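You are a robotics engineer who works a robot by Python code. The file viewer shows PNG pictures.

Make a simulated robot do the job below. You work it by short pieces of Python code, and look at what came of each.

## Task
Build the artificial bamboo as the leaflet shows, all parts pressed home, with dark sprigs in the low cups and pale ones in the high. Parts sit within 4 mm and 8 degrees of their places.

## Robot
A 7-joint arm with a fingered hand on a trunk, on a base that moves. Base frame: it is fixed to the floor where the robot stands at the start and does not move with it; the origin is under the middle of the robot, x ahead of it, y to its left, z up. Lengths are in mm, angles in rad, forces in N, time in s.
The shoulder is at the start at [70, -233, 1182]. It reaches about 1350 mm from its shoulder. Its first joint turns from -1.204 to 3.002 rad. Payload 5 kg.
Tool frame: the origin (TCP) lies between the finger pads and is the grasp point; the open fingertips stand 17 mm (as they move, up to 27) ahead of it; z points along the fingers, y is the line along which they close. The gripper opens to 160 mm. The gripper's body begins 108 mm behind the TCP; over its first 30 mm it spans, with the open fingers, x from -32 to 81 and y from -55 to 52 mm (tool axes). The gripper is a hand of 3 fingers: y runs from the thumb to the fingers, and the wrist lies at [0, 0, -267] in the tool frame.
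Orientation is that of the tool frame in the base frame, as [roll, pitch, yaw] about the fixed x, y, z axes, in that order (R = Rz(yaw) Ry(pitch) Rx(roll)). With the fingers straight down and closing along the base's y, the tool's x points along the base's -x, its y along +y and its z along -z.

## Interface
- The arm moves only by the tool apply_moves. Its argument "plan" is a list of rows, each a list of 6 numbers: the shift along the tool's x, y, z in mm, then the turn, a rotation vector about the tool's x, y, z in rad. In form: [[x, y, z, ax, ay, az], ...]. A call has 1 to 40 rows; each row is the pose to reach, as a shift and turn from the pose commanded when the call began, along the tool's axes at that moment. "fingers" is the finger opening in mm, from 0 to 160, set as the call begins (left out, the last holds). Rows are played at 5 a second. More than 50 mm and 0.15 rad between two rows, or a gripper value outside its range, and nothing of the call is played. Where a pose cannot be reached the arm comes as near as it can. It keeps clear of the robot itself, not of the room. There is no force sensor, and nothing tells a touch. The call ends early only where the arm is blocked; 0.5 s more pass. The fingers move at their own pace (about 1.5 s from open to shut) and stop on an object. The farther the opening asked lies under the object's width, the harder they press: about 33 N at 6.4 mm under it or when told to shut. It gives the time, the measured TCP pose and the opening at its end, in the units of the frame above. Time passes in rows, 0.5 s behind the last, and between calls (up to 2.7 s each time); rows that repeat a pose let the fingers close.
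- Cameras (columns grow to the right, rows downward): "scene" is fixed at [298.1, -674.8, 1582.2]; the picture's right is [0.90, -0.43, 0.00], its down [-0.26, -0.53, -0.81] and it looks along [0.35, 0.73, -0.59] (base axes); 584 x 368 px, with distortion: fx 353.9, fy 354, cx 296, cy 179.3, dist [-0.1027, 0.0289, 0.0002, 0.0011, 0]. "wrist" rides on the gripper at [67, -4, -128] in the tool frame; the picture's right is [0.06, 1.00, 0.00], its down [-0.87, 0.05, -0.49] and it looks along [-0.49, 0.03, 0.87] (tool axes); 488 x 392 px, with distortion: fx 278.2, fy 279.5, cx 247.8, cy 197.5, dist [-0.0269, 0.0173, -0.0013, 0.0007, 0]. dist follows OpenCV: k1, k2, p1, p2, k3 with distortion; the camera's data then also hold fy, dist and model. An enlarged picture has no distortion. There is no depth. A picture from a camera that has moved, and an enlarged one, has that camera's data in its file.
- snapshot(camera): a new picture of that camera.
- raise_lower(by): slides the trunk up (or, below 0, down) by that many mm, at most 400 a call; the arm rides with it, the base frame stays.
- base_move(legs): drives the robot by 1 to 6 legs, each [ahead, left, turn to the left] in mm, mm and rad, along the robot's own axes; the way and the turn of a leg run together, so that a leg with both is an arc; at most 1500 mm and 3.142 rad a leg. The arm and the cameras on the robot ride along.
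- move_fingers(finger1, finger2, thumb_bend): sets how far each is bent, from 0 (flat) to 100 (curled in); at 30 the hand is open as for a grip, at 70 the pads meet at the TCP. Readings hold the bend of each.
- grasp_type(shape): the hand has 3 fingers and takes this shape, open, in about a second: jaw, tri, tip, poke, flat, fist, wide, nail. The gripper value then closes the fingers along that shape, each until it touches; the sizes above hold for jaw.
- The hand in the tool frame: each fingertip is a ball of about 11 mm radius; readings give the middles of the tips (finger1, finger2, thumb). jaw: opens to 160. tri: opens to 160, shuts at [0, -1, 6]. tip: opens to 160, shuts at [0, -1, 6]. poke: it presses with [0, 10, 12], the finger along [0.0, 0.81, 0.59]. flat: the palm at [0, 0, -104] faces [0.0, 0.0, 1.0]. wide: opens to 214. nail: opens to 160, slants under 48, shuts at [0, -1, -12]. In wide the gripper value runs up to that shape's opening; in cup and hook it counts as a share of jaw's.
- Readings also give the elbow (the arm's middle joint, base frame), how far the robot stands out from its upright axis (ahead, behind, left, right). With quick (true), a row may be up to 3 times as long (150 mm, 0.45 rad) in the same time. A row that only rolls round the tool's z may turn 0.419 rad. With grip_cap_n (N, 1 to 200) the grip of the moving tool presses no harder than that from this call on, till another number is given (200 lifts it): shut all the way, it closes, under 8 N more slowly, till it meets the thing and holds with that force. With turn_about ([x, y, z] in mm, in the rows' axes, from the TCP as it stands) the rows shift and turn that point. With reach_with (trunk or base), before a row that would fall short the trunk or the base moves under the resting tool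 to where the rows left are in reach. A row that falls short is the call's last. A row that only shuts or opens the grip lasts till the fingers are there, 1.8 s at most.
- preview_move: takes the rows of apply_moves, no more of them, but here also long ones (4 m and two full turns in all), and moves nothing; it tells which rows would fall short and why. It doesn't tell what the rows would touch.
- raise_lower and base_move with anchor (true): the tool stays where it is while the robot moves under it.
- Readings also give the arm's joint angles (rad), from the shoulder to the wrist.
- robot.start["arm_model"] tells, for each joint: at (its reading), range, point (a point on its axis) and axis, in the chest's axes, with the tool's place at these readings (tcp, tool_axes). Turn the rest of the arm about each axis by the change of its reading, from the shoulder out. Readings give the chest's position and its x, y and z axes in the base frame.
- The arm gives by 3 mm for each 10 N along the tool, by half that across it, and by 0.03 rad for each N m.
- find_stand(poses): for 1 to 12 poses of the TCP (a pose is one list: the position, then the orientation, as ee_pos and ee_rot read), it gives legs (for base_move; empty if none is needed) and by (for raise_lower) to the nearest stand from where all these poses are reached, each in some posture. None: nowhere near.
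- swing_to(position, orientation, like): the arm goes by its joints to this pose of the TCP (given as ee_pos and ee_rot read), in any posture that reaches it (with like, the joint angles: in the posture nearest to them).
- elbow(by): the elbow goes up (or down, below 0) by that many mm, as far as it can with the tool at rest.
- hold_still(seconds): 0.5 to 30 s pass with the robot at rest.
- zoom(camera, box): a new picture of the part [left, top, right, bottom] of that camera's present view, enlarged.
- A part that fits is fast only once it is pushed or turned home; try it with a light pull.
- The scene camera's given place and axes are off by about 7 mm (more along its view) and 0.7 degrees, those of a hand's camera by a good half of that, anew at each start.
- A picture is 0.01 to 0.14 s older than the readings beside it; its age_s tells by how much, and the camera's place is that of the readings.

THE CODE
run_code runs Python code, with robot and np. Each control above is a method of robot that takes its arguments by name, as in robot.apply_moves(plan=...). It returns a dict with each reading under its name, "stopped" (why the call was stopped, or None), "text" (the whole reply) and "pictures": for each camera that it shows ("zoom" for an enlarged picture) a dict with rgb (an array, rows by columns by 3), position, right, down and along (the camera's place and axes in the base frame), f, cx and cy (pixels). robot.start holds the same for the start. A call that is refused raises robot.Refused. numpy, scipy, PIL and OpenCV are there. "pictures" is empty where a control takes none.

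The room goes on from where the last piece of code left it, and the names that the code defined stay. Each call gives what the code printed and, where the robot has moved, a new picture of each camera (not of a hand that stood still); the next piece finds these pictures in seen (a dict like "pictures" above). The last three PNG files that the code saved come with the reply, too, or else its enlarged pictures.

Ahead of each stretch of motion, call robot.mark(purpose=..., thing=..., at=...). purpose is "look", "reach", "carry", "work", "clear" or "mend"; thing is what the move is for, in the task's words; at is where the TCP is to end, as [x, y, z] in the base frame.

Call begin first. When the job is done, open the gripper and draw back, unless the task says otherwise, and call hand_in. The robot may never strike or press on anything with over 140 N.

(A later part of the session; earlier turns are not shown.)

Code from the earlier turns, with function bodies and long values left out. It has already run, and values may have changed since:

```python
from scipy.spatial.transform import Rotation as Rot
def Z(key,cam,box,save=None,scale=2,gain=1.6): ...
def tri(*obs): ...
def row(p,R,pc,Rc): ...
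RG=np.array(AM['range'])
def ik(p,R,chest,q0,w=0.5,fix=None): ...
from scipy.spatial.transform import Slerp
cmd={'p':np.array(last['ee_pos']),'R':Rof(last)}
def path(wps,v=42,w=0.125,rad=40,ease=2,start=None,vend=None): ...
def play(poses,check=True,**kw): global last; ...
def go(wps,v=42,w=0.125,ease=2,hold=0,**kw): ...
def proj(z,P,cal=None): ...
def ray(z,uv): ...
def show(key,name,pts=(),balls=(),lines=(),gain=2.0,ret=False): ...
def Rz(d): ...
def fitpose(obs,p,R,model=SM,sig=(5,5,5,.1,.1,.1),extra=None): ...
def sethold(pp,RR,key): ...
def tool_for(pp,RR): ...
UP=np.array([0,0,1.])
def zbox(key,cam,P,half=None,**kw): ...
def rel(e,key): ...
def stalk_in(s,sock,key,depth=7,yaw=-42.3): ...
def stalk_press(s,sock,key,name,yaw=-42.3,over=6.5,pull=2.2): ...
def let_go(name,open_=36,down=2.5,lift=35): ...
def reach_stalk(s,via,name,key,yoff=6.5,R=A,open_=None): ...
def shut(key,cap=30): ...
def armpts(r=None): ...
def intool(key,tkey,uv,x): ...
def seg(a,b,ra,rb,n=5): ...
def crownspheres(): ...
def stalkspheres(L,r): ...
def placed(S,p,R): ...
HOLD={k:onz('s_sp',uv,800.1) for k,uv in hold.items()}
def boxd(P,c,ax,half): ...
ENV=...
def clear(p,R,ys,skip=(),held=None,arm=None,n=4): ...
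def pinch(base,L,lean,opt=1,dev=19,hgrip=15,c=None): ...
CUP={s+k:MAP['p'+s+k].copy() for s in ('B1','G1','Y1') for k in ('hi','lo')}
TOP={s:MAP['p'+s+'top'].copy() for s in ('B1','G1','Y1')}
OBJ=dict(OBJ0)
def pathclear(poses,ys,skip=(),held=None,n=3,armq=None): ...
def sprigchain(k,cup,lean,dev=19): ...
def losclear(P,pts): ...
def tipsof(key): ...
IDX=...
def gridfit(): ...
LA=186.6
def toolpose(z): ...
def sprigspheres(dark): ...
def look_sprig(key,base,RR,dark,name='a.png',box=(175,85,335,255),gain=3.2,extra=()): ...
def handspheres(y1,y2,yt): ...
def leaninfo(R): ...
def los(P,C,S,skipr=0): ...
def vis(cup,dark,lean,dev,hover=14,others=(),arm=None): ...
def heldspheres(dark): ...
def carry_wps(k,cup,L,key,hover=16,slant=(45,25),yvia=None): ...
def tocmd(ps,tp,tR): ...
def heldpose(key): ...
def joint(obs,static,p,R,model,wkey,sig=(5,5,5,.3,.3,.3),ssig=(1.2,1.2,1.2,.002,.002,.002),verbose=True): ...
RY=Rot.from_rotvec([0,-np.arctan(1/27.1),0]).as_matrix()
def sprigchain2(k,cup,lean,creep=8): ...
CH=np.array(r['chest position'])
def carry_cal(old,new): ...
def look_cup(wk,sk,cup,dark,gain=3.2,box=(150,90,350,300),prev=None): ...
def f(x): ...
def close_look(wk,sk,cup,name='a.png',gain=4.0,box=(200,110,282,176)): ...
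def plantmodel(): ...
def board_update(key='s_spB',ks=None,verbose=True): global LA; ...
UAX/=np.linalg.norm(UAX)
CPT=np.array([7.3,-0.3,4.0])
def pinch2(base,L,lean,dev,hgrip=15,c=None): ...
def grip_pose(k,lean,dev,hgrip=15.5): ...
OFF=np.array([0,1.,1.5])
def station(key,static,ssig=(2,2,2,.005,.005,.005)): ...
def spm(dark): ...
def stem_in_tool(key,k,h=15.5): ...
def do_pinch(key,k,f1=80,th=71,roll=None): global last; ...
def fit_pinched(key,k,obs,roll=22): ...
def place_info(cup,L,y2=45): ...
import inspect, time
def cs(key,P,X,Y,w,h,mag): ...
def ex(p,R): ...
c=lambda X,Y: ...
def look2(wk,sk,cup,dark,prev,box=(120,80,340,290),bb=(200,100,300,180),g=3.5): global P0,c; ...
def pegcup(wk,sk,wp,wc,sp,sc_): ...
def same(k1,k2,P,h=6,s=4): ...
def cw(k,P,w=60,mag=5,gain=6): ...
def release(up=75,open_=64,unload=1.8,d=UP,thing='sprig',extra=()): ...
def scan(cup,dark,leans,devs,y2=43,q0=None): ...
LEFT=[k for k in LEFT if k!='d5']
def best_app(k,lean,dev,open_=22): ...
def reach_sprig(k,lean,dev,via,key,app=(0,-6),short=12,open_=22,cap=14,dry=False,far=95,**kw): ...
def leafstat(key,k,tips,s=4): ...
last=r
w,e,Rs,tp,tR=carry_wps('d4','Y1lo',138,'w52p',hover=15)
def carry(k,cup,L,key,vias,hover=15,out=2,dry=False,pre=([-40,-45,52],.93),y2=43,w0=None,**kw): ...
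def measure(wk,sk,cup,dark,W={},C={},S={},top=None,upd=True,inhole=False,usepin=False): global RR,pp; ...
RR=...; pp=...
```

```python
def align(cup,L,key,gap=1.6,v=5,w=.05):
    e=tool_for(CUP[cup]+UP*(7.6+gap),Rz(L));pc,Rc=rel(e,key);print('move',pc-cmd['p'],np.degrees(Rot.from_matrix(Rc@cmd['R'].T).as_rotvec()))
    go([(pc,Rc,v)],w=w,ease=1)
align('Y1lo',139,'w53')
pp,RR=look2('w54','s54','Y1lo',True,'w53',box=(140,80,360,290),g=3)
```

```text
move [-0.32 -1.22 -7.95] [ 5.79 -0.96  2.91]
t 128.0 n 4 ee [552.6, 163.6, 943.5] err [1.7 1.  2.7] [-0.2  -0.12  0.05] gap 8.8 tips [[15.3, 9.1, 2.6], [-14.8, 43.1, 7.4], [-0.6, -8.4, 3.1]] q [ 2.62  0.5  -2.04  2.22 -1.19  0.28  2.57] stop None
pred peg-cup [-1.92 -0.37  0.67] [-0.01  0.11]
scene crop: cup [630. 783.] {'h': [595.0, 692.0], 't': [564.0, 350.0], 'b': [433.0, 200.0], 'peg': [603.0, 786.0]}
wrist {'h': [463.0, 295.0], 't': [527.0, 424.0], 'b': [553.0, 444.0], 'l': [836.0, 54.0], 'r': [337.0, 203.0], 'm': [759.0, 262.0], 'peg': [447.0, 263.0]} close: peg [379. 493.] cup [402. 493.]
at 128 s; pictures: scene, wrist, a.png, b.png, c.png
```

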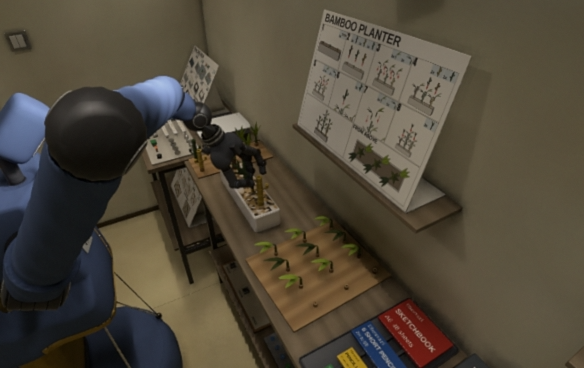

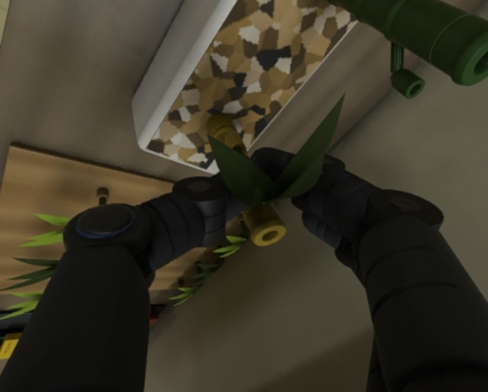

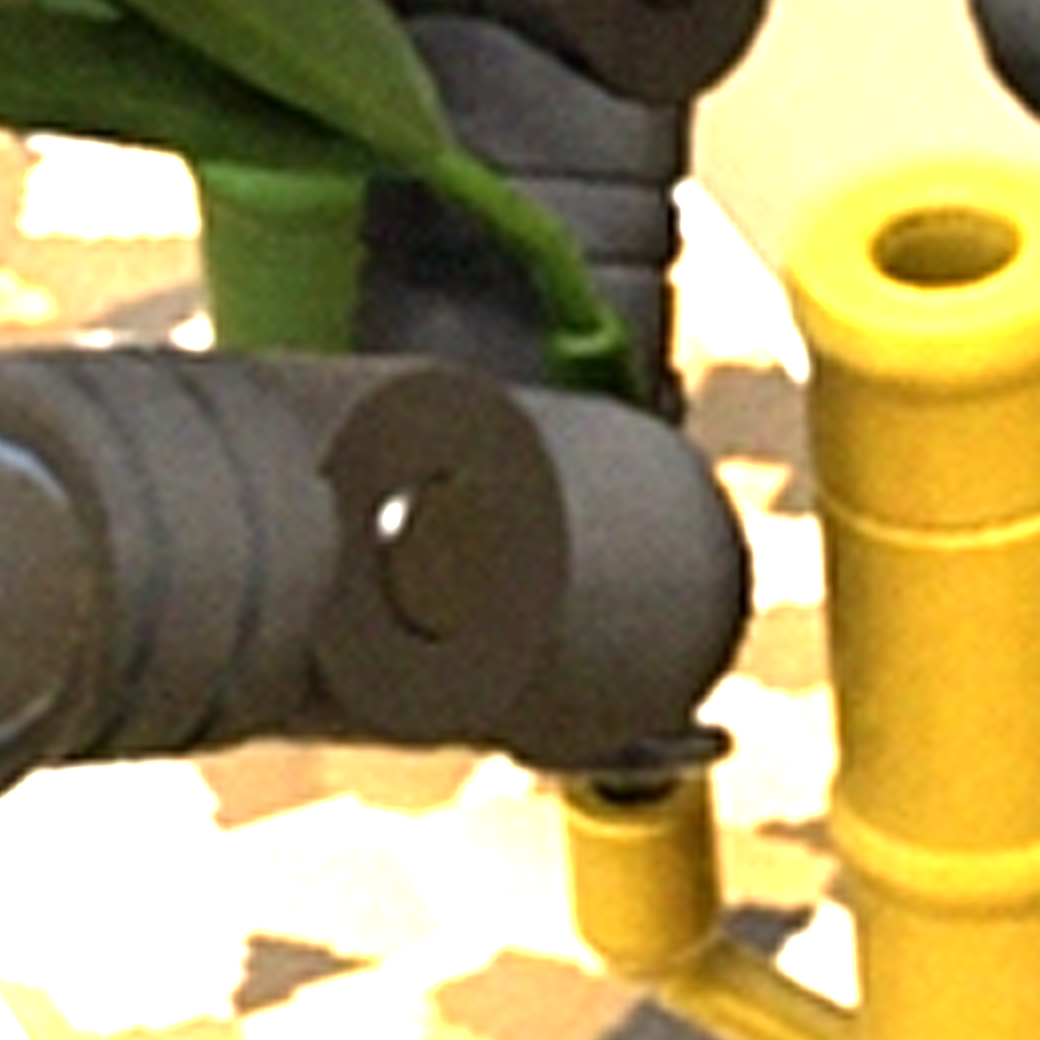

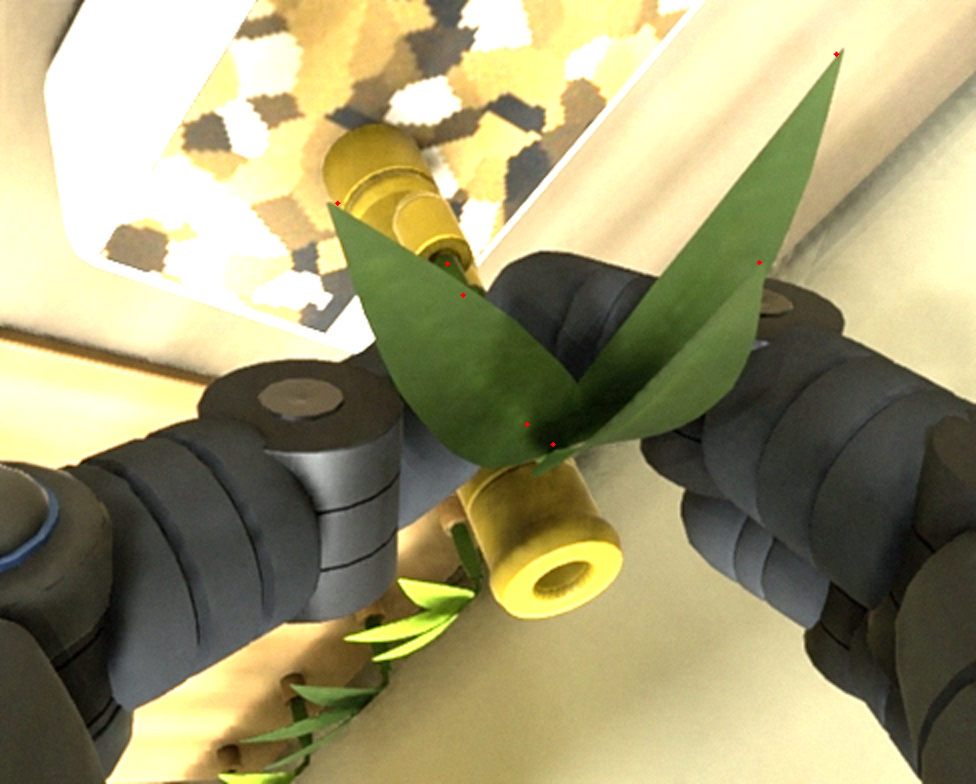

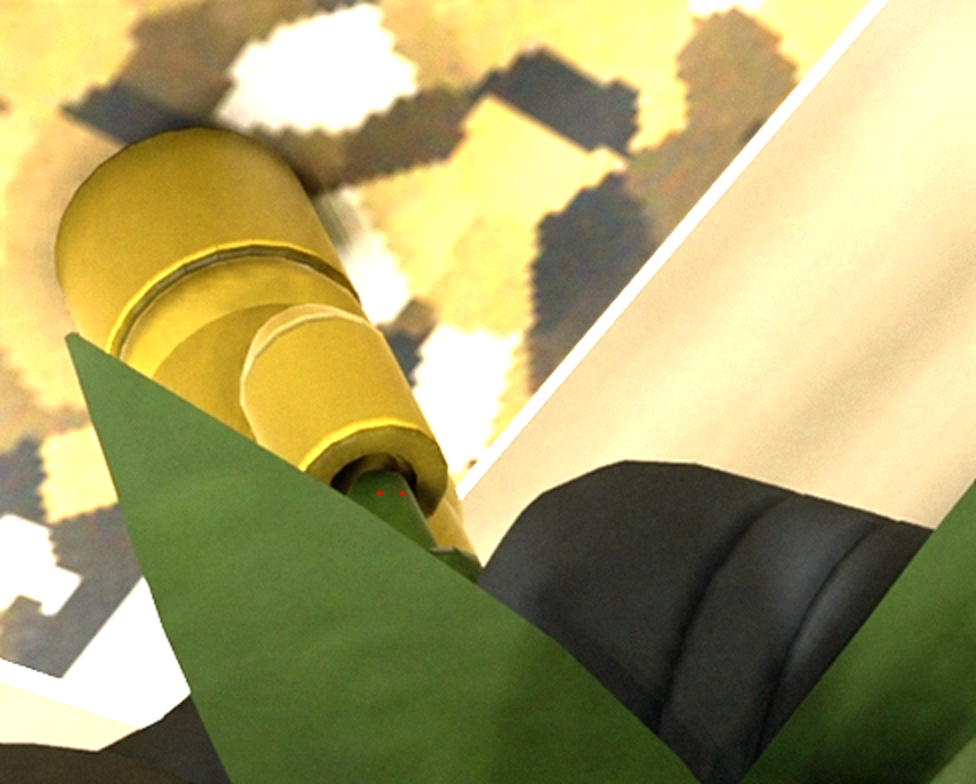

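```python
pp,RR=measure('w54','s54','Y1lo',True,W=dict(l=(843,48),r=(329,204),m=(762,265),top=(562,573)),C=dict(peg=(381,494),cup=(372,485)),S=dict(cup=(632,783),t=(586,340),b=(448,160)),upd=False)
```

```text
cam [-1.    2.09  2.54] [ 0.04 -0.03 -0.  ] [0.3, -0.6, -0.8, 2.4]
fit [552.18 169.88 921.36] tilt [-0.07  0.05] yaw 139.1 sd [0.18 0.13 0.19] [0.27 0.24 0.35] res [-2.2  2.1  2.8 -0.4 -1.1 -0.8 -0.5 -0.5 -0.6 -2.8  0.5  1.8]
peg-cup [-0.28  0.32  1.4 ] base-cup [-0.29  0.33  9.  ] grip h 17.3
at 128 s; pictures: none, as the robot has not moved
```

```python
def press(cup,depth,dxy=(0,0),thing='sprig'):
    p0=cmd['p'].copy();R0=cmd['R'];d=np.array([dxy[0],dxy[1],0.])
    robot.mark(purpose='work',thing=thing,at=list(p0+OFF+d-UP*depth))
    zs=[.8]+list(np.linspace(.8,depth-3,int(np.ceil((depth-3.8)/3))+1)[1:])+[depth-1.3,depth]
    play([(p0+d-UP*z,R0) for z in zs])
press('Y1lo',12.7,(.3,-.4),'dark sprig')
pp,RR=look2('w55','s55','Y1lo',True,'w54',box=(140,80,360,290),g=3)
for P in (TOP['Y1']-UP*3,CUP['Y1hi']-UP*3,TOP['Y1']-UP*75): print(same('s54','s55',P,10))
```

```text
t 129.5 n 6 ee [551.2, 162.7, 932.4] err [0.  0.5 4.3] [-0.04 -0.15  0.03] gap 8.5 tips [[15.3, 9.1, 2.6], [-14.8, 43.1, 7.4], [-0.6, -8.4, 3.1]] q [ 2.62  0.5  -2.06  2.23 -1.18  0.26  2.58] stop None
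pred peg-cup [-0.23  1.72 -8.88] [-0.11 -0.13]
scene crop: cup [630. 783.] {'h': [618.0, 785.0], 't': [588.0, 449.0], 'b': [458.0, 300.0], 'peg': [627.0, 878.0]}
wrist {'h': [463.0, 295.0], 't': [526.0, 423.0], 'b': [552.0, 443.0], 'l': [834.0, 56.0], 'r': [340.0, 202.0], 'm': [758.0, 262.0], 'peg': [447.0, 263.0]} close: peg [380. 493.] cup [412. 611.]
(array([-0.44, -0.25]), 0.99)
(array([-0.27, -0.18]), 0.99)
(array([ 0.59, -0.16]), 0.96)
at 129 s; pictures: scene, wrist, a.png, b.png, c.png
```

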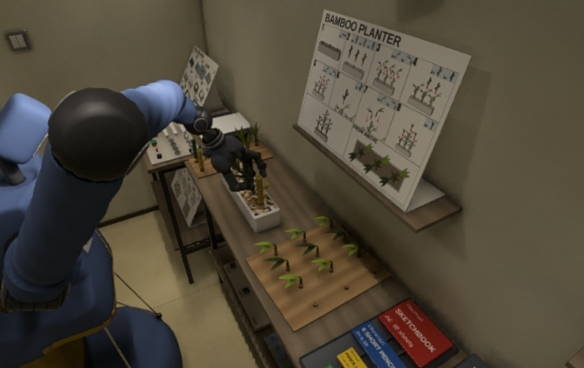

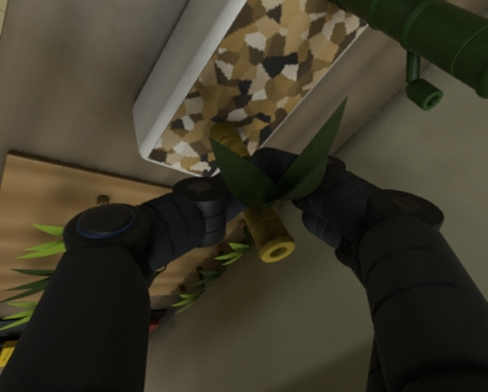

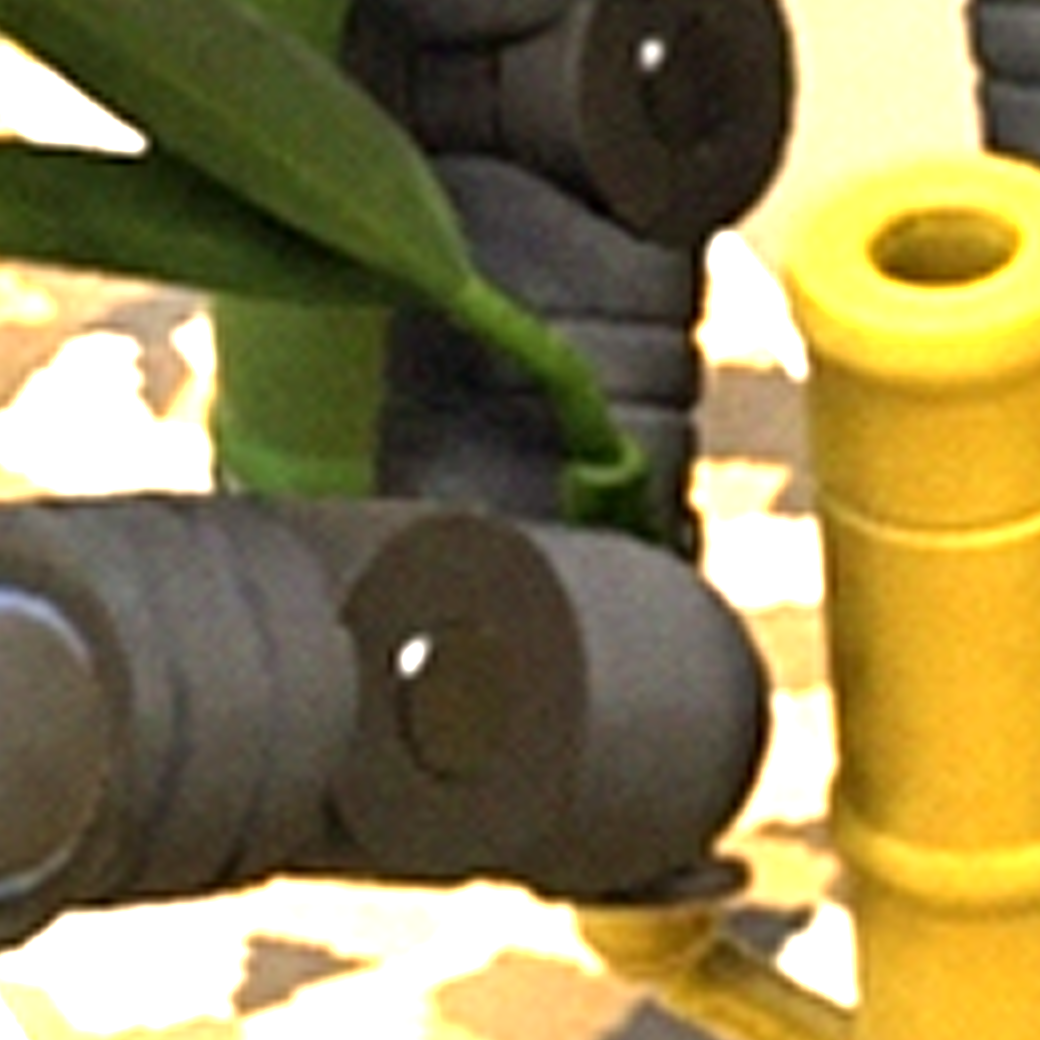

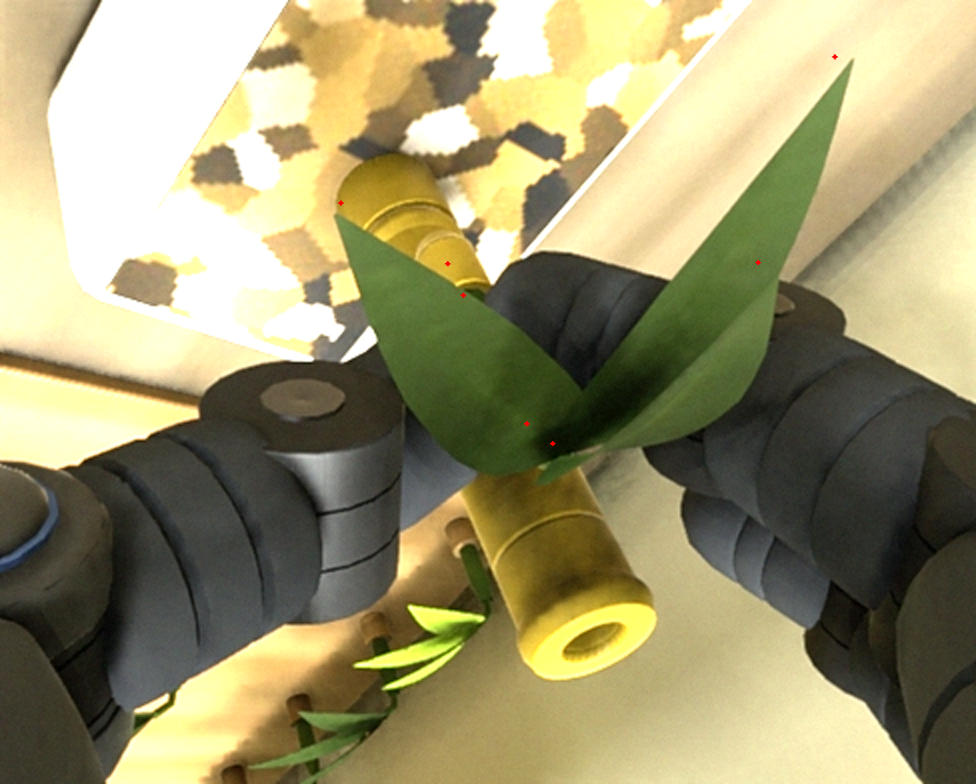

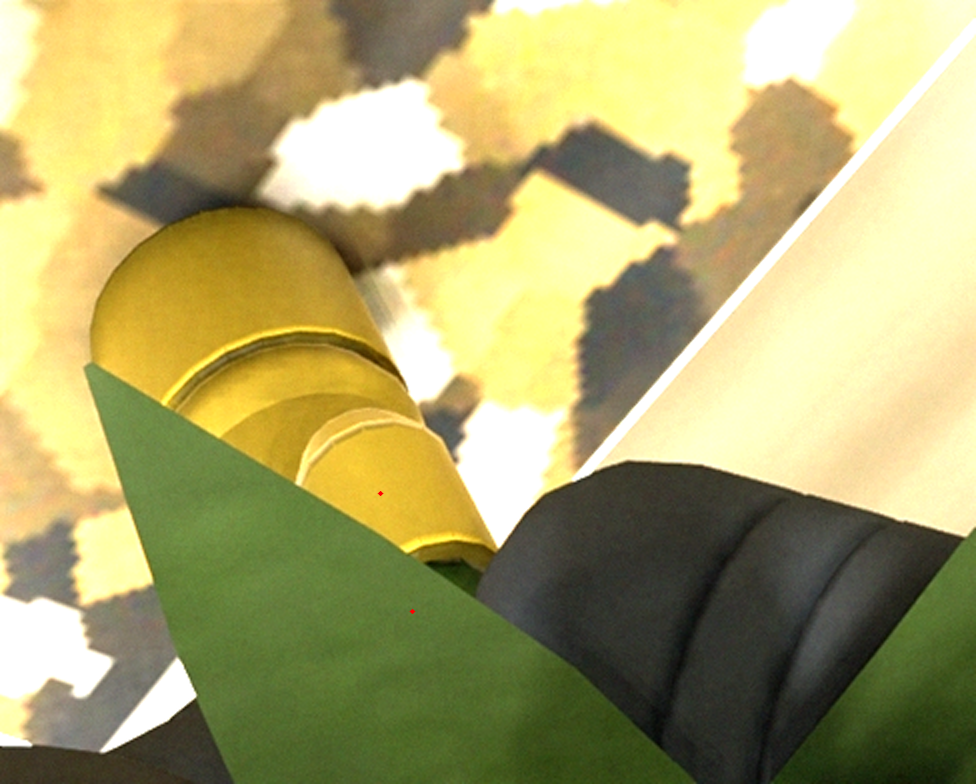

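```python
pp,RR=measure('w55','s55','Y1lo',True,W=dict(l=(853,58),r=(336,213),m=(779,280),top=(595,640)),C=dict(cup=(432,596)),S=dict(t=(603,462),b=(470,292)),upd=False,inhole=True)
def exit_check(k,cup,L,key,ops=(50,64),ds=None):
    OBJ[k]=placed(sprigspheres(k[0]=='d')[3:],CUP[cup]-UP*.8,Rz(L));tp,tR=toolpose(key)
    for op in ops:
        y=11+op/2
        for d in ds or (UP,UP+Rz(L)[:,0]*.15,UP-Rz(L)[:,0]*.15):
            print(op,d.round(2),pathclear([(tp+d*s,tR) for s in range(0,85,5)],(y,y,-y-1),n=3))
exit_check('d4','Y1lo',139,'w55')
```

```text
cam [ 0.09 -0.09  1.01] [ 0.03 -0.03 -0.02] [0.4, -0.2, -1.3, 0.8]
fit [552.29 169.68 911.32] tilt [ 0.31 -0.2 ] yaw 139.2 sd [0.26 0.42 0.38] [0.35 0.37 0.41] res [-1.   0.6  1.8  0.2 -0.7 -0.3 -0.6 -1.   0.1  1.7 -0.4  0.3]
peg-cup [-0.23  0.16 -8.64] base-cup [-0.19  0.13 -1.04] grip h 15.6
50 [0. 0. 1.] [(5.2, 'f2', 'Y1'), (17.6, 'f1', 'd4'), (22.5, 'f1', 'Y1')]
50 [-0.11  0.1   1.  ] [(5.2, 'f2', 'Y1'), (16.0, 'f1', 'd4'), (19.6, 'th', 'd4')]
50 [ 0.11 -0.1   1.  ] [(5.2, 'f2', 'Y1'), (18.9, 'f1', 'd4'), (20.7, 'f1', 'Y1')]
64 [0. 0. 1.] [(11.7, 'f2', 'Y1'), (23.6, 'f1', 'd4'), (27.2, 'f1', 'Y1')]
64 [-0.11  0.1   1.  ] [(11.7, 'f2', 'Y1'), (22.4, 'f1', 'd4'), (24.5, 'th', 'd4')]
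64 [ 0.11 -0.1   1.  ] [(11.7, 'f2', 'Y1'), (24.8, 'f1', 'd4'), (25.7, 'f1', 'Y1')]
at 129 s; pictures: none, as the robot has not moved
```

```python
release(thing='dark sprig',unload=2.0)
def verify(n,k,cup,L,prev,box=(100,0,380,225),pts=()):
    zbox('s%d'%n,'scene',CUP[cup]+UP*20);Z('w%d'%n,'wrist',list(box));M=[CUP[cup]-UP*.8+Rz(L)@v for v in spm(k[0]=='d').values()]
    show('s%d'%n,'a.png',gain=3.2,pts=M);show('w%d'%n,'b.png',gain=2.8,pts=M)
    for P in pts: print(same(prev,'s%d'%n,P,10))
verify(56,'d4','Y1lo',139.2,'s54',pts=(TOP['Y1']-UP*3,CUP['Y1hi']-UP*3,TOP['Y1']-UP*75))
```

```text
t 129.9 n 1 ee [552.9, 164.1, 933.8] err [1.7 1.9 3.7] [ 0.03 -0.16  0.1 ] gap 10.0 tips [[16.2, 8.0, 2.9], [-14.8, 43.1, 7.4], [0.0, -12.0, 4.3]] q [ 2.62  0.5  -2.05  2.22 -1.18  0.27  2.58] stop None
t 132.7 n 7 ee [550.6, 163.5, 1008.2] err [-0.6  1.3  3.1] [-0.02 -0.07  0.07] gap 64.1 tips [[14.8, 42.2, 6.3], [-15.1, 43.0, 6.6], [-0.4, -44.2, 5.6]] q [ 2.7   0.5  -2.03  2.14 -1.23  0.39  2.49] stop None
(array([-0.35,  0.11]), 0.99)
(array([-0.03,  0.09]), 0.99)
(array([-0.54, -0.09]), 0.95)
at 133 s; pictures: scene, wrist, a.png, b.png
```

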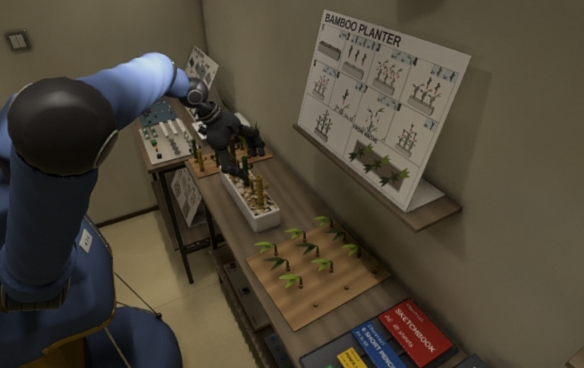

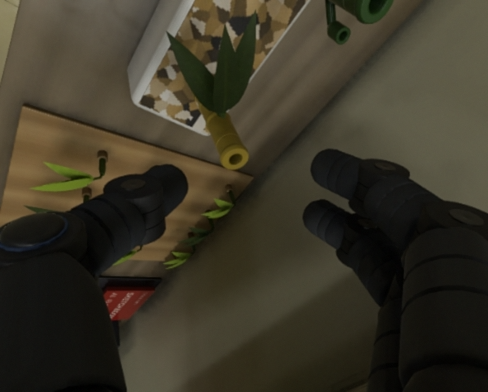

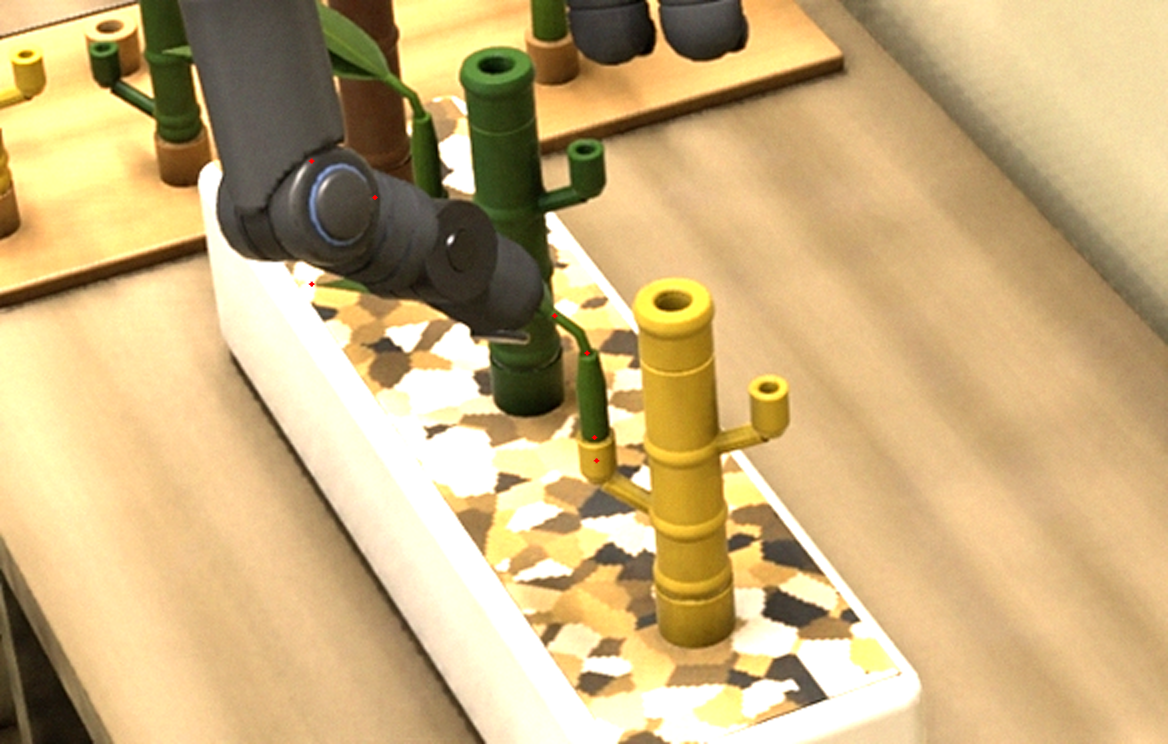

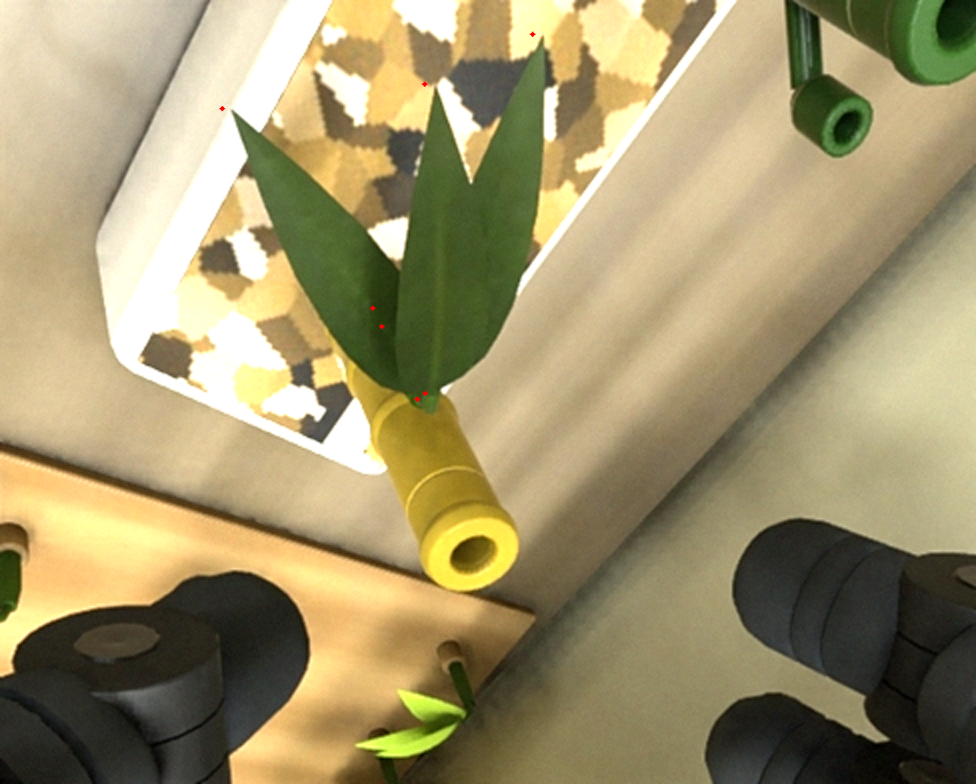

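```python
OBJ['d4']=placed(sprigspheres(True)[3:],CUP['Y1lo']-UP*.8,Rz(139))
print(CH,RG.round(2).tolist())
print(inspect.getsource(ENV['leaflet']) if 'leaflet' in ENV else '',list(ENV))
for cup in ('B1hi','G1hi'):
    print(cup);scan(cup,False,(10,20,30),(5,20,35))
```

```text
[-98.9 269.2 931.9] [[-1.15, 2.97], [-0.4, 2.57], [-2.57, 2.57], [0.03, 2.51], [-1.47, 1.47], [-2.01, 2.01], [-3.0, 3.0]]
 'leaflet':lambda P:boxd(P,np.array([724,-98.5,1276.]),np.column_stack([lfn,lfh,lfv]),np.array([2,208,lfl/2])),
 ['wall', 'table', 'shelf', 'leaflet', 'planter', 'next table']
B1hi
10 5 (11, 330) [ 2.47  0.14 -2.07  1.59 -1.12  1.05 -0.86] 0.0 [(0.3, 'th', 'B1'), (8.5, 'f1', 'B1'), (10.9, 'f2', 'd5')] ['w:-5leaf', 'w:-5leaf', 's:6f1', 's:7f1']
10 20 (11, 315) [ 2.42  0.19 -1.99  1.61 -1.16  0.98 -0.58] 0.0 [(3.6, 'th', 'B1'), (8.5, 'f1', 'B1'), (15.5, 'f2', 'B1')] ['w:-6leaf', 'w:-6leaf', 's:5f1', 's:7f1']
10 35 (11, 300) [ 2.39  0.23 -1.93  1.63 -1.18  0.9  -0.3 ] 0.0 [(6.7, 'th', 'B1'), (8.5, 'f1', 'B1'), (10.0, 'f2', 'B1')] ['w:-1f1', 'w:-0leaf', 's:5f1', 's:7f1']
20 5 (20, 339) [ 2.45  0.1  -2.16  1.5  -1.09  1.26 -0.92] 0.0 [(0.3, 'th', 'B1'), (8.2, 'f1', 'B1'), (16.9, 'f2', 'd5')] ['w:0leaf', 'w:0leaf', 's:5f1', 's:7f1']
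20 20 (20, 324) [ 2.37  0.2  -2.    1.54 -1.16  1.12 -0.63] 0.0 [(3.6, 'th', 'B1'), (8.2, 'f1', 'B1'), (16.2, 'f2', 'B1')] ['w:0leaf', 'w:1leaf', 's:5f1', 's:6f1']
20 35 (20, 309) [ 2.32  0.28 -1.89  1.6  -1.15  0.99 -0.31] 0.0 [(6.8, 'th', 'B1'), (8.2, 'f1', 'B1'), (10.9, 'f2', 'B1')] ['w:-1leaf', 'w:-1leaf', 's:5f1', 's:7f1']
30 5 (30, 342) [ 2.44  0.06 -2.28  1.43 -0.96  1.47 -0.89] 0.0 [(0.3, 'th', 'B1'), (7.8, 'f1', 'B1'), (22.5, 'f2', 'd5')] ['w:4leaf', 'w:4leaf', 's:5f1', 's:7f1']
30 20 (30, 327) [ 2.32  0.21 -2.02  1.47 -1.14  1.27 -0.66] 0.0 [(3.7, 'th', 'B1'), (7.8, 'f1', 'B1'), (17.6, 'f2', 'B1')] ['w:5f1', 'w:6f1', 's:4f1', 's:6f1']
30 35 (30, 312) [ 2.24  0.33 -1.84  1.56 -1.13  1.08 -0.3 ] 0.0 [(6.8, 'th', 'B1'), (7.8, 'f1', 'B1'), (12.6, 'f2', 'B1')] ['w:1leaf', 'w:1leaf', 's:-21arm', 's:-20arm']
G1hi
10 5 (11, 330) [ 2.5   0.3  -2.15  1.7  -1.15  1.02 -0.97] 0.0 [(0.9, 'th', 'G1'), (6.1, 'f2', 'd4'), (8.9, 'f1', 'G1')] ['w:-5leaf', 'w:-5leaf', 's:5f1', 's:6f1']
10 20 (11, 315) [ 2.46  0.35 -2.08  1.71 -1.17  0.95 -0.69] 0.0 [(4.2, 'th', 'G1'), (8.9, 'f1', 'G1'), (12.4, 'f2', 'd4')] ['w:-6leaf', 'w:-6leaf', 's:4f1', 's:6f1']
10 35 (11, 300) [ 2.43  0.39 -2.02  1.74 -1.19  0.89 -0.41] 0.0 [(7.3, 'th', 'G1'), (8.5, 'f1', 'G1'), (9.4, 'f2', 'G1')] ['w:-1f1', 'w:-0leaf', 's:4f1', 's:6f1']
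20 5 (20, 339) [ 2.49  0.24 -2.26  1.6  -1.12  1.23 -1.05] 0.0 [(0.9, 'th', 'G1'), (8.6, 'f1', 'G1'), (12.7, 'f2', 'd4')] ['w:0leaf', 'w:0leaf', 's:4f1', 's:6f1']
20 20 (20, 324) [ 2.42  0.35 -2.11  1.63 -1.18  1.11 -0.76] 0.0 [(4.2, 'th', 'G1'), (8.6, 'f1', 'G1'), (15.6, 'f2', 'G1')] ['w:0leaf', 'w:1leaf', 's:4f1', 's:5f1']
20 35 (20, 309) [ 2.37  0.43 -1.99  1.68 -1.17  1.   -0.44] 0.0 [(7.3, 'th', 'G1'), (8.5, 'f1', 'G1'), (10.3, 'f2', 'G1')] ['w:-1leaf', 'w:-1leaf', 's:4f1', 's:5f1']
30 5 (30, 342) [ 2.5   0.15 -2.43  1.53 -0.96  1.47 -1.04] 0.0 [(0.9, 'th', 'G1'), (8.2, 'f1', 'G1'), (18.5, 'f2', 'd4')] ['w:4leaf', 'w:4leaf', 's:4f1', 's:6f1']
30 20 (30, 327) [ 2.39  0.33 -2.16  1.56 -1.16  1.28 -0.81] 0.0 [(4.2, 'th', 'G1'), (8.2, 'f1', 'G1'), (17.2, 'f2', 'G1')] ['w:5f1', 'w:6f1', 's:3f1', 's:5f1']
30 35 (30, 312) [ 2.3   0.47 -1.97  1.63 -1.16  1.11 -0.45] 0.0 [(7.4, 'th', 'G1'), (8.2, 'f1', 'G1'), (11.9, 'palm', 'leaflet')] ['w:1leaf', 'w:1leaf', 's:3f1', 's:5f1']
at 133 s; pictures: none, as the robot has not moved
```

```python
board_update('s_spD',ks=LEFT)
ROLL=23
res=best_app('p6',33,18)
p,R=grip_pose('p6',33,18);q,e,pts=ik(p,R,CH,np.array([2.4,1.2,-2.1,1.8,-1.1,.2,.6]),w=1);print(p,leaninfo(R),q,e,clear(p,R,(22,44,-23),n=5,arm=pts))
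```

```text
board [-1.48  2.11  0.02] 7 0.2
(2.3, 20, -12, [(2.3, 'th', 'p6'), (3.4, 'palm', 'shelf')])
(1.8, 20, -6, [(1.8, 'f1', 'p6'), (2.8, 'palm', 'shelf')])
(-1.2, 20, 0, [(-1.2, 'f1', 'p6'), (2.2, 'palm', 'shelf')])
(-4.0, 20, 6, [(-4.0, 'f1', 'p6'), (1.6, 'palm', 'shelf')])
(-6.6, 20, 12, [(-6.6, 'f1', 'p6'), (1.0, 'palm', 'shelf')])
[ 770.27 -121.13  822.39] (33, 222) [ 2.21  1.04 -2.09  1.71 -0.97  0.34  0.6 ] 0.0012827139586216463 [(3.7, 'f1', 'd3'), (6.9, 'f1', 'p6'), (9.3, 'th', 'p6'), (10.9, 'f2', 'd3'), (12.6, 'th', 'table')]
at 133 s; pictures: 569_zoom.png
```

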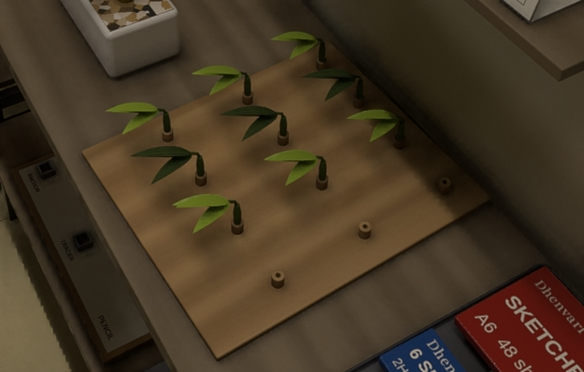

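```python
def app_poses(k,lean,dev,x):
    p,R=grip_pose(k,lean,dev);Rm=grip_pose(k,lean+x[2],dev)[1];Rf=grip_pose(k,lean+x[5],dev)[1]
    return [(p+[x[3],x[4],92],Rf),(p+[x[0],x[1],48],Rm,30),(p+[x[0]/4*.6,x[1]/4*.6,12],R,18),(p,R)]
def dens(w,n=5):
    out=[]
    for a,b in zip(w[:-1],w[1:]):
        sl=Slerp([0,1],Rot.from_matrix([a[1],b[1]]))
        out+=[(a[0]*(1-s)+b[0]*s,sl(s).as_matrix()) for s in np.linspace(0,1,n,endpoint=False)]
    return out
def opt_app(k,lean,dev,x0=(0,-5,2,-5,-8,10),it=120,open_=22,seed=0):
    y=11+open_/2;rng=np.random.default_rng(seed)
    def f(x):
        cl=pathclear(dens(app_poses(k,lean,dev,x)[:3]),(y,y,-y-1),n=4)
        return -sum(np.exp(-(d-(6 if e in ENV else 0))/3) for d,h,e in cl)-1e-4*np.sum(np.square(x)),cl
    x=np.array(x0,float);b,cl=f(x)
    for i in range(it):
        xn=x+rng.normal(size=6)*[3,3,2,6,6,3]*(1-i/it*.7)*(rng.random(6)<.5);v,c_=f(xn)
        if v>b: x,b,cl=xn,v,c_
    print(x.round(1),cl);return x
t0=time.time();xa=opt_app('p6',32,18);print(time.time()-t0)
```

```text
[ 1.1  6.   8.1 -2.8 -2.1 13.7] [(6.4, 'f1', 'p6'), (9.0, 'f1', 'd3'), (9.0, 'th', 'p6'), (17.0, 'f2', 'wall')]
8.952868938446045
at 133 s; pictures: none, as the robot has not moved
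```

```python
def reach2(k,lean,dev,xa,via,key,open_=22,cap=14,dry=False,**kw):
    A=app_poses(k,lean,dev,xa);p,R=A[-1][:2]
    sl=Slerp([0,1],Rot.from_matrix([cmd['R'],A[0][1]]))
    w=[(np.array(v,float),sl(s).as_matrix() if np.isscalar(s) else s) for v,s in via]+A[:3]
    st_=(cmd['p']+OFF,cmd['R']);ps=path(w,start=st_);y=11+open_/2
    cl=pathclear(path(w,start=st_,v=15,w=.05,ease=5)[2:],(y,y,-y-1),n=6,armq=np.array(last['joint angles']));print(len(ps),cl)
    if dry or cl[0][0]<2.5 or any(e in ENV and d<10 for d,h,e in cl): print('DRY',robot.preview_move(plan=[row(a-OFF,b,cmd['p'],cmd['R']) for a,b in ps])['text'].split('\n')[0]);return False
    robot.mark(purpose='reach',thing='dark sprig' if k[0]=='d' else 'pale sprig',at=list(p))
    play([(a-OFF,b) for a,b in ps],fingers=open_,grip_cap_n=cap,**kw)
    look_sprig(key,HOLD[k],Rz(LA)@RY.T,k[0]=='d',box=(150,70,370,260),gain=2.6)
    print({j:proj(key,HOLD[j]).round().tolist() for j in IDX if j!=k and 0<proj(key,HOLD[j])[0]<976 and 0<proj(key,HOLD[j])[1]<784});return True
reach2('p6',32,18,xa,[((575,60,1010),.25),((660,-90,950),.8)],'w57')
```

```text
16 [(6.2, 'f1', 'p6'), (7.0, 'f1', 'd3'), (8.8, 'th', 'p6'), (10.0, 'arm', 'shelf'), (16.2, 'palm', 'shelf'), (17.1, 'f2', 'wall')]
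t 136.2 n 16 ee [771.1, -120.4, 835.4] err [0.6 0.7 2.6] [0.15 0.07 0.03] gap 22.8 tips [[15.1, 20.6, 6.3], [-15.4, 22.6, 6.1], [-0.2, -23.3, 4.4]] q [ 2.28  1.01 -2.15  1.7  -0.96  0.37  0.62] stop None
w57 {'h': [392.0, 281.0], 't': [443.0, 431.0], 'b': [479.0, 454.0], 'l': [864.0, 156.0], 'r': [441.0, 157.0], 'm': [820.0, 294.0], 'peg': [379.0, 244.0]}
{'d3': [808.0, 268.0]}
at 136 s; pictures: scene, wrist, a.png
```

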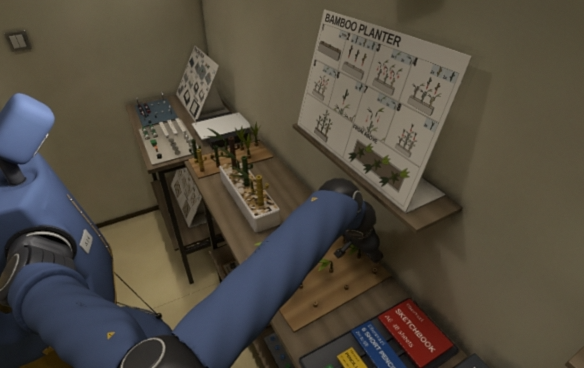

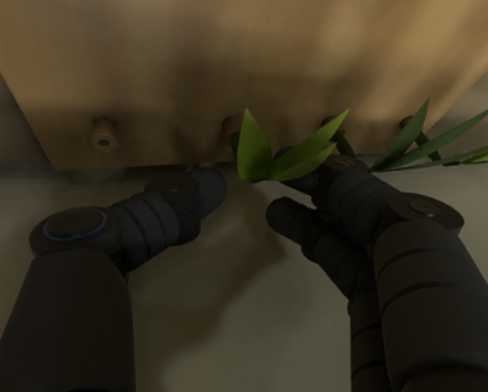

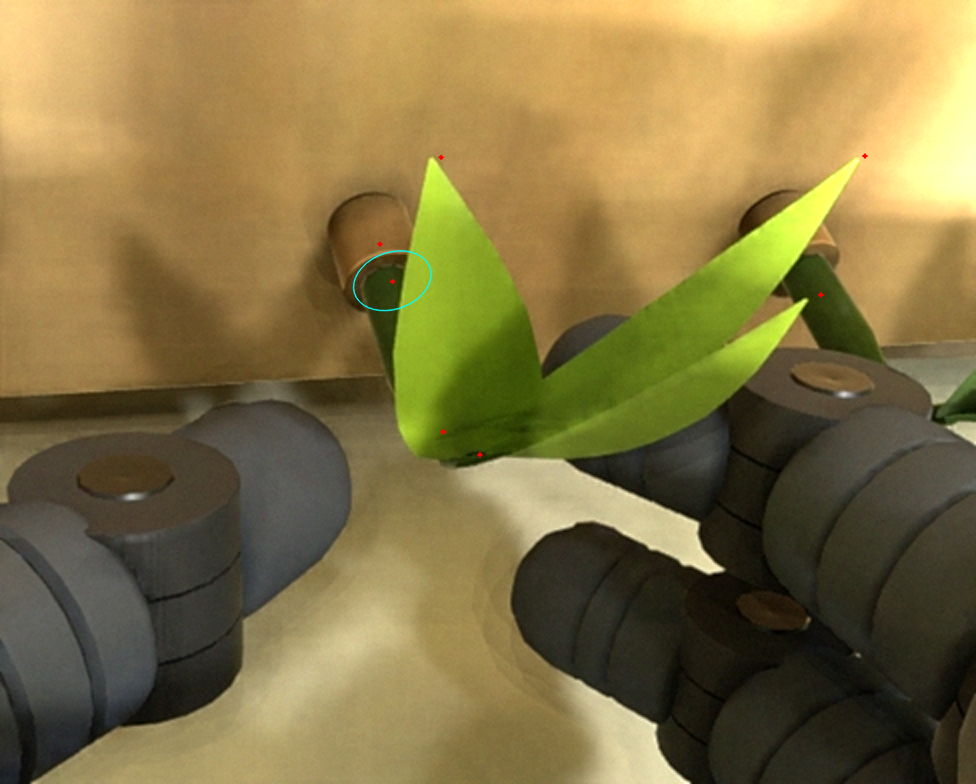

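```python
def down(k,lean,dev,key,nk,hold,tips,others={}):
    station(key,[(key,HOLD[k],hold,2)]*(hold is not None)+[(key,HOLD[j],u,2) for j,u in others.items()]+leafstat(key,k,tips),ssig=(1.5,1.5,1.5,.002,.002,.002))
    p,R=grip_pose(k,lean,dev);pc,Rc=rel((p,R),key);print(pc-cmd['p'])
    go([(pc,Rc,7)],ease=1)
    look_sprig(nk,HOLD[k],Rz(LA)@RY.T,k[0]=='d',box=(150,70,370,260),gain=2.6)
    print({j:proj(nk,HOLD[j]).round().tolist() for j in IDX if j!=k and 0<proj(nk,HOLD[j])[0]<976 and 0<proj(nk,HOLD[j])[1]<784})
down('p6',32,18,'w57','w58',(384,283),{'l':(859,158),'r':(432,156),'m':(807,299)})
```

```text
cam [-0.    0.93 -0.31] [0.01 0.   0.04] [0.7, -0.2, -0.7, -0.1, -0.8, 0.7, 0.7, -0.3]
[ -2.46  -1.58 -11.52]
t 137.1 n 3 ee [769.5, -122.4, 823.7] err [1.4 0.3 2.4] [-0.1  -0.13 -0.1 ] gap 22.8 tips [[15.1, 20.6, 6.3], [-15.4, 22.6, 6.1], [-0.2, -23.3, 4.4]] q [ 2.27  1.02 -2.15  1.72 -0.96  0.34  0.63] stop None
w58 {'h': [414.0, 353.0], 't': [467.0, 515.0], 'b': [506.0, 547.0], 'l': [914.0, 283.0], 'r': [474.0, 305.0], 'm': [878.0, 473.0], 'peg': [400.0, 312.0]}
{'d3': [838.0, 328.0]}
at 137 s; pictures: scene, wrist, a.png
```

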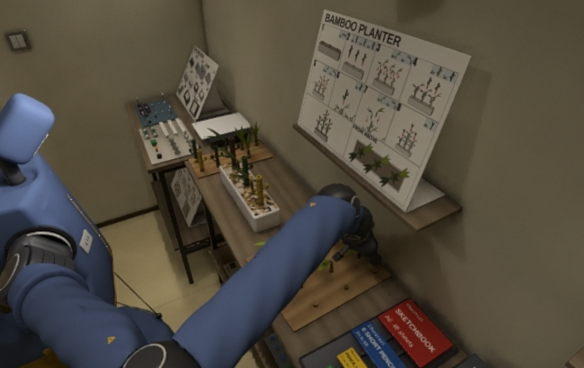

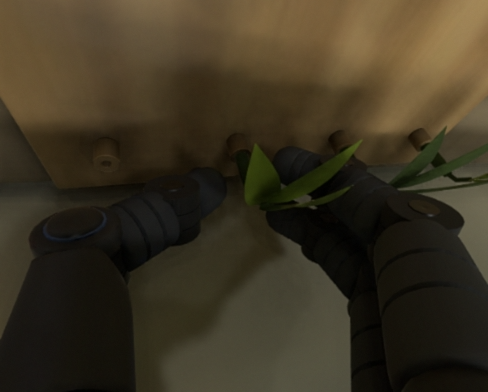

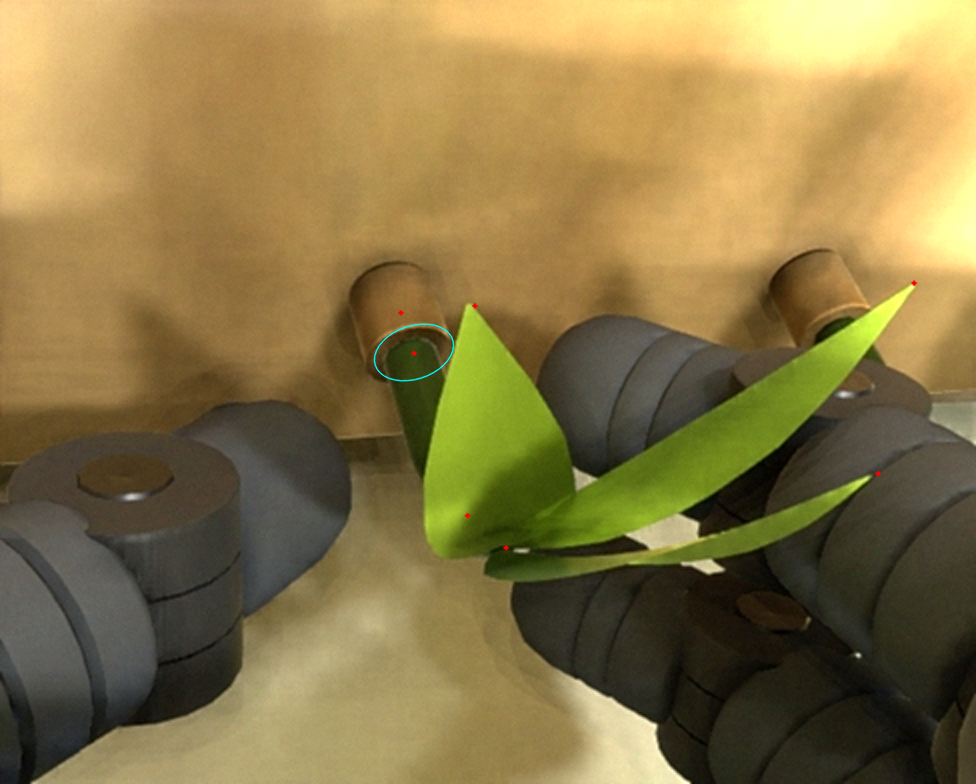

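```python
def pinch_now(k,key,hold,tips,others={},tol=(1.6,1.0)):
    global last
    station(key,[(key,HOLD[k],hold,2)]*(hold is not None)+[(key,HOLD[j],u,2) for j,u in others.items()]+leafstat(key,k,tips),ssig=(1.5,1.5,1.5,.002,.002,.002))
    o=stem_in_tool(key,k);tp,tR=toolpose(key);cl=clear(tp,tR,(22,44,-23),n=3);print(cl)
    if abs(o[0])>tol[0] or abs(o[1])>tol[1] or cl[0][0]<1.5: print('NOT PINCHED');return o
    r=robot.move_fingers(finger2=54);last=r
    do_pinch(key,k)
o=pinch_now('p6','w58',(408,355),{'l':(912,284),'r':(469,303),'m':(871,475)},{'d3':(835,329)})
```

```text
cam [ 0.25  0.65 -0.24] [0.02 0.04 0.05] [0.6, -0.7, 0.2, 0.0, -0.6, -0.2, -0.5, 0.8, 0.3, 0.0]
stem pt [ 7.77 -0.59  4.17] grip height 15.9 along pinch 0.0 across 0.4
[(3.1, 'f1', 'd3'), (7.8, 'f1', 'p6'), (9.2, 'th', 'p6')]
[72.0, 54.0, 71.0] [[14.8, 8.7, 2.0], [-14.9, 41.6, 5.9], [-0.3, -10.0, 3.9]] 139.7
w58p {'h': [457.0, 246.0], 't': [502.0, 394.0], 'b': [511.0, 430.0], 'l': [658.0, 176.0], 'r': [214.0, 324.0], 'm': [484.0, 446.0], 'peg': [446.0, 210.0]}
at 140 s; pictures: scene, wrist, a.png
```

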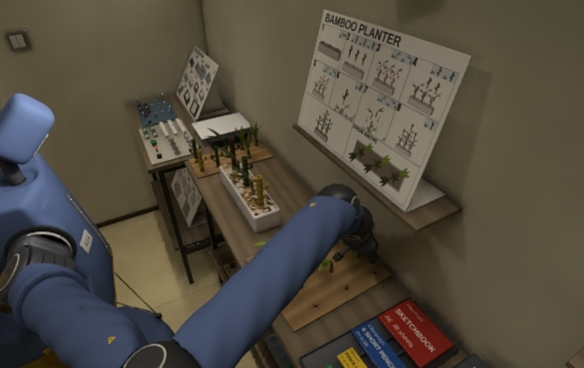

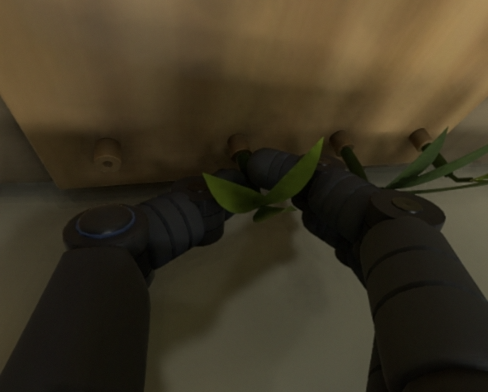

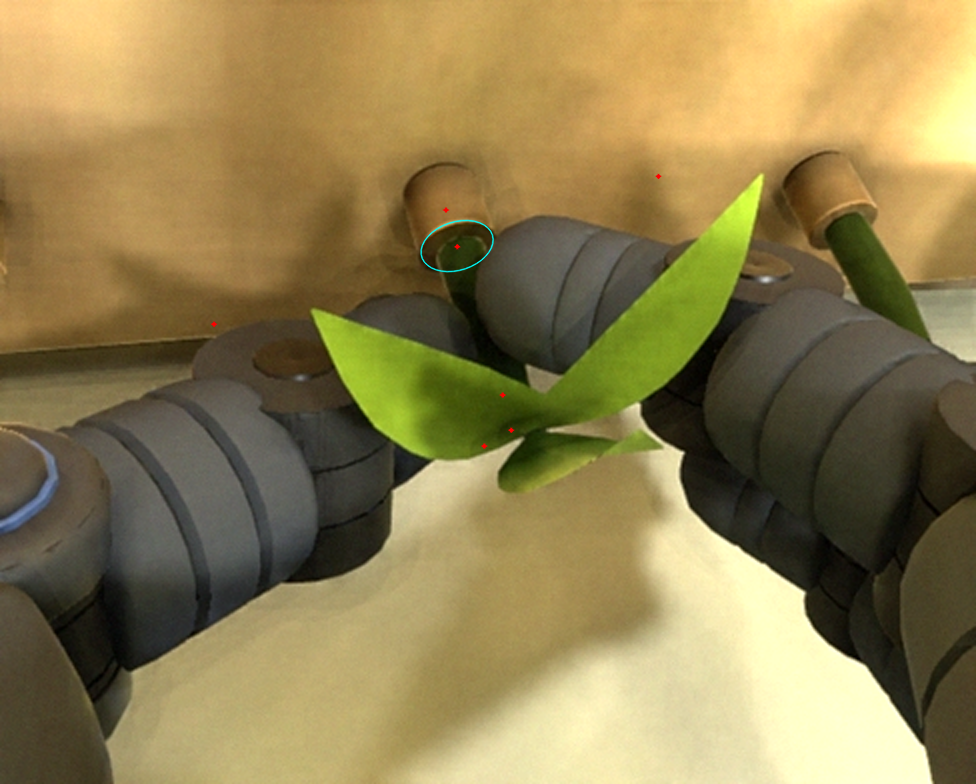

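```python
station('w58p',[('w58p',HOLD['p6'],(458,247),2)],ssig=(1,1,1,.001,.001,.001))
pp,RR=fit_pinched('w58p','p6',[('l',(762,173),4),('r',(311,308),4),('m',(650,438),8)],roll=16)
LEFT.remove('p6')
place_info('B1hi',318,y2=43)
carry('p6','B1hi',318,'w58p',[((600,-20,1000),.15),((565,200,1045),.55)],pre=([8,-35,58],.92),dry=True)
```

```text
cam [-0.25  0.35 -0.07] [0. 0. 0.] [0.1, -0.1]
fit [ 765.63 -120.87  801.15] tilt [-2.3   1.66] yaw -156.2 sd [0.58 0.64 0.83] [0.59 0.6  0.62] res [-0.2  0.4  0.8  0.3 -0.9 -1.  -0.7 -0.5  0.3]
grip pt [7.52 0.46 3.92] stem [-0.43  0.31 -0.85] line.stem 0.9
B1hi (32, 339) [ 2.41  0.08 -2.23  1.42 -1.04  1.46 -0.79] 0.0 [(2.5, 'th', 'B1'), (6.7, 'f1', 'B1'), (19.2, 'f2', 'B1'), (27.0, 'f2', 'd5'), (33.8, 'th', 'd6')]
27 [(3.7, 'held', 'B1'), (6.7, 'th', 'B1'), (9.6, 'arm', 'shelf'), (9.6, 'palm', 'shelf'), (16.5, 'f1', 'B1'), (17.4, 'f1', 'd3'), (18.9, 'f2', 'd3')]
DRY every row is in reach
at 140 s; pictures: scene, wrist
```

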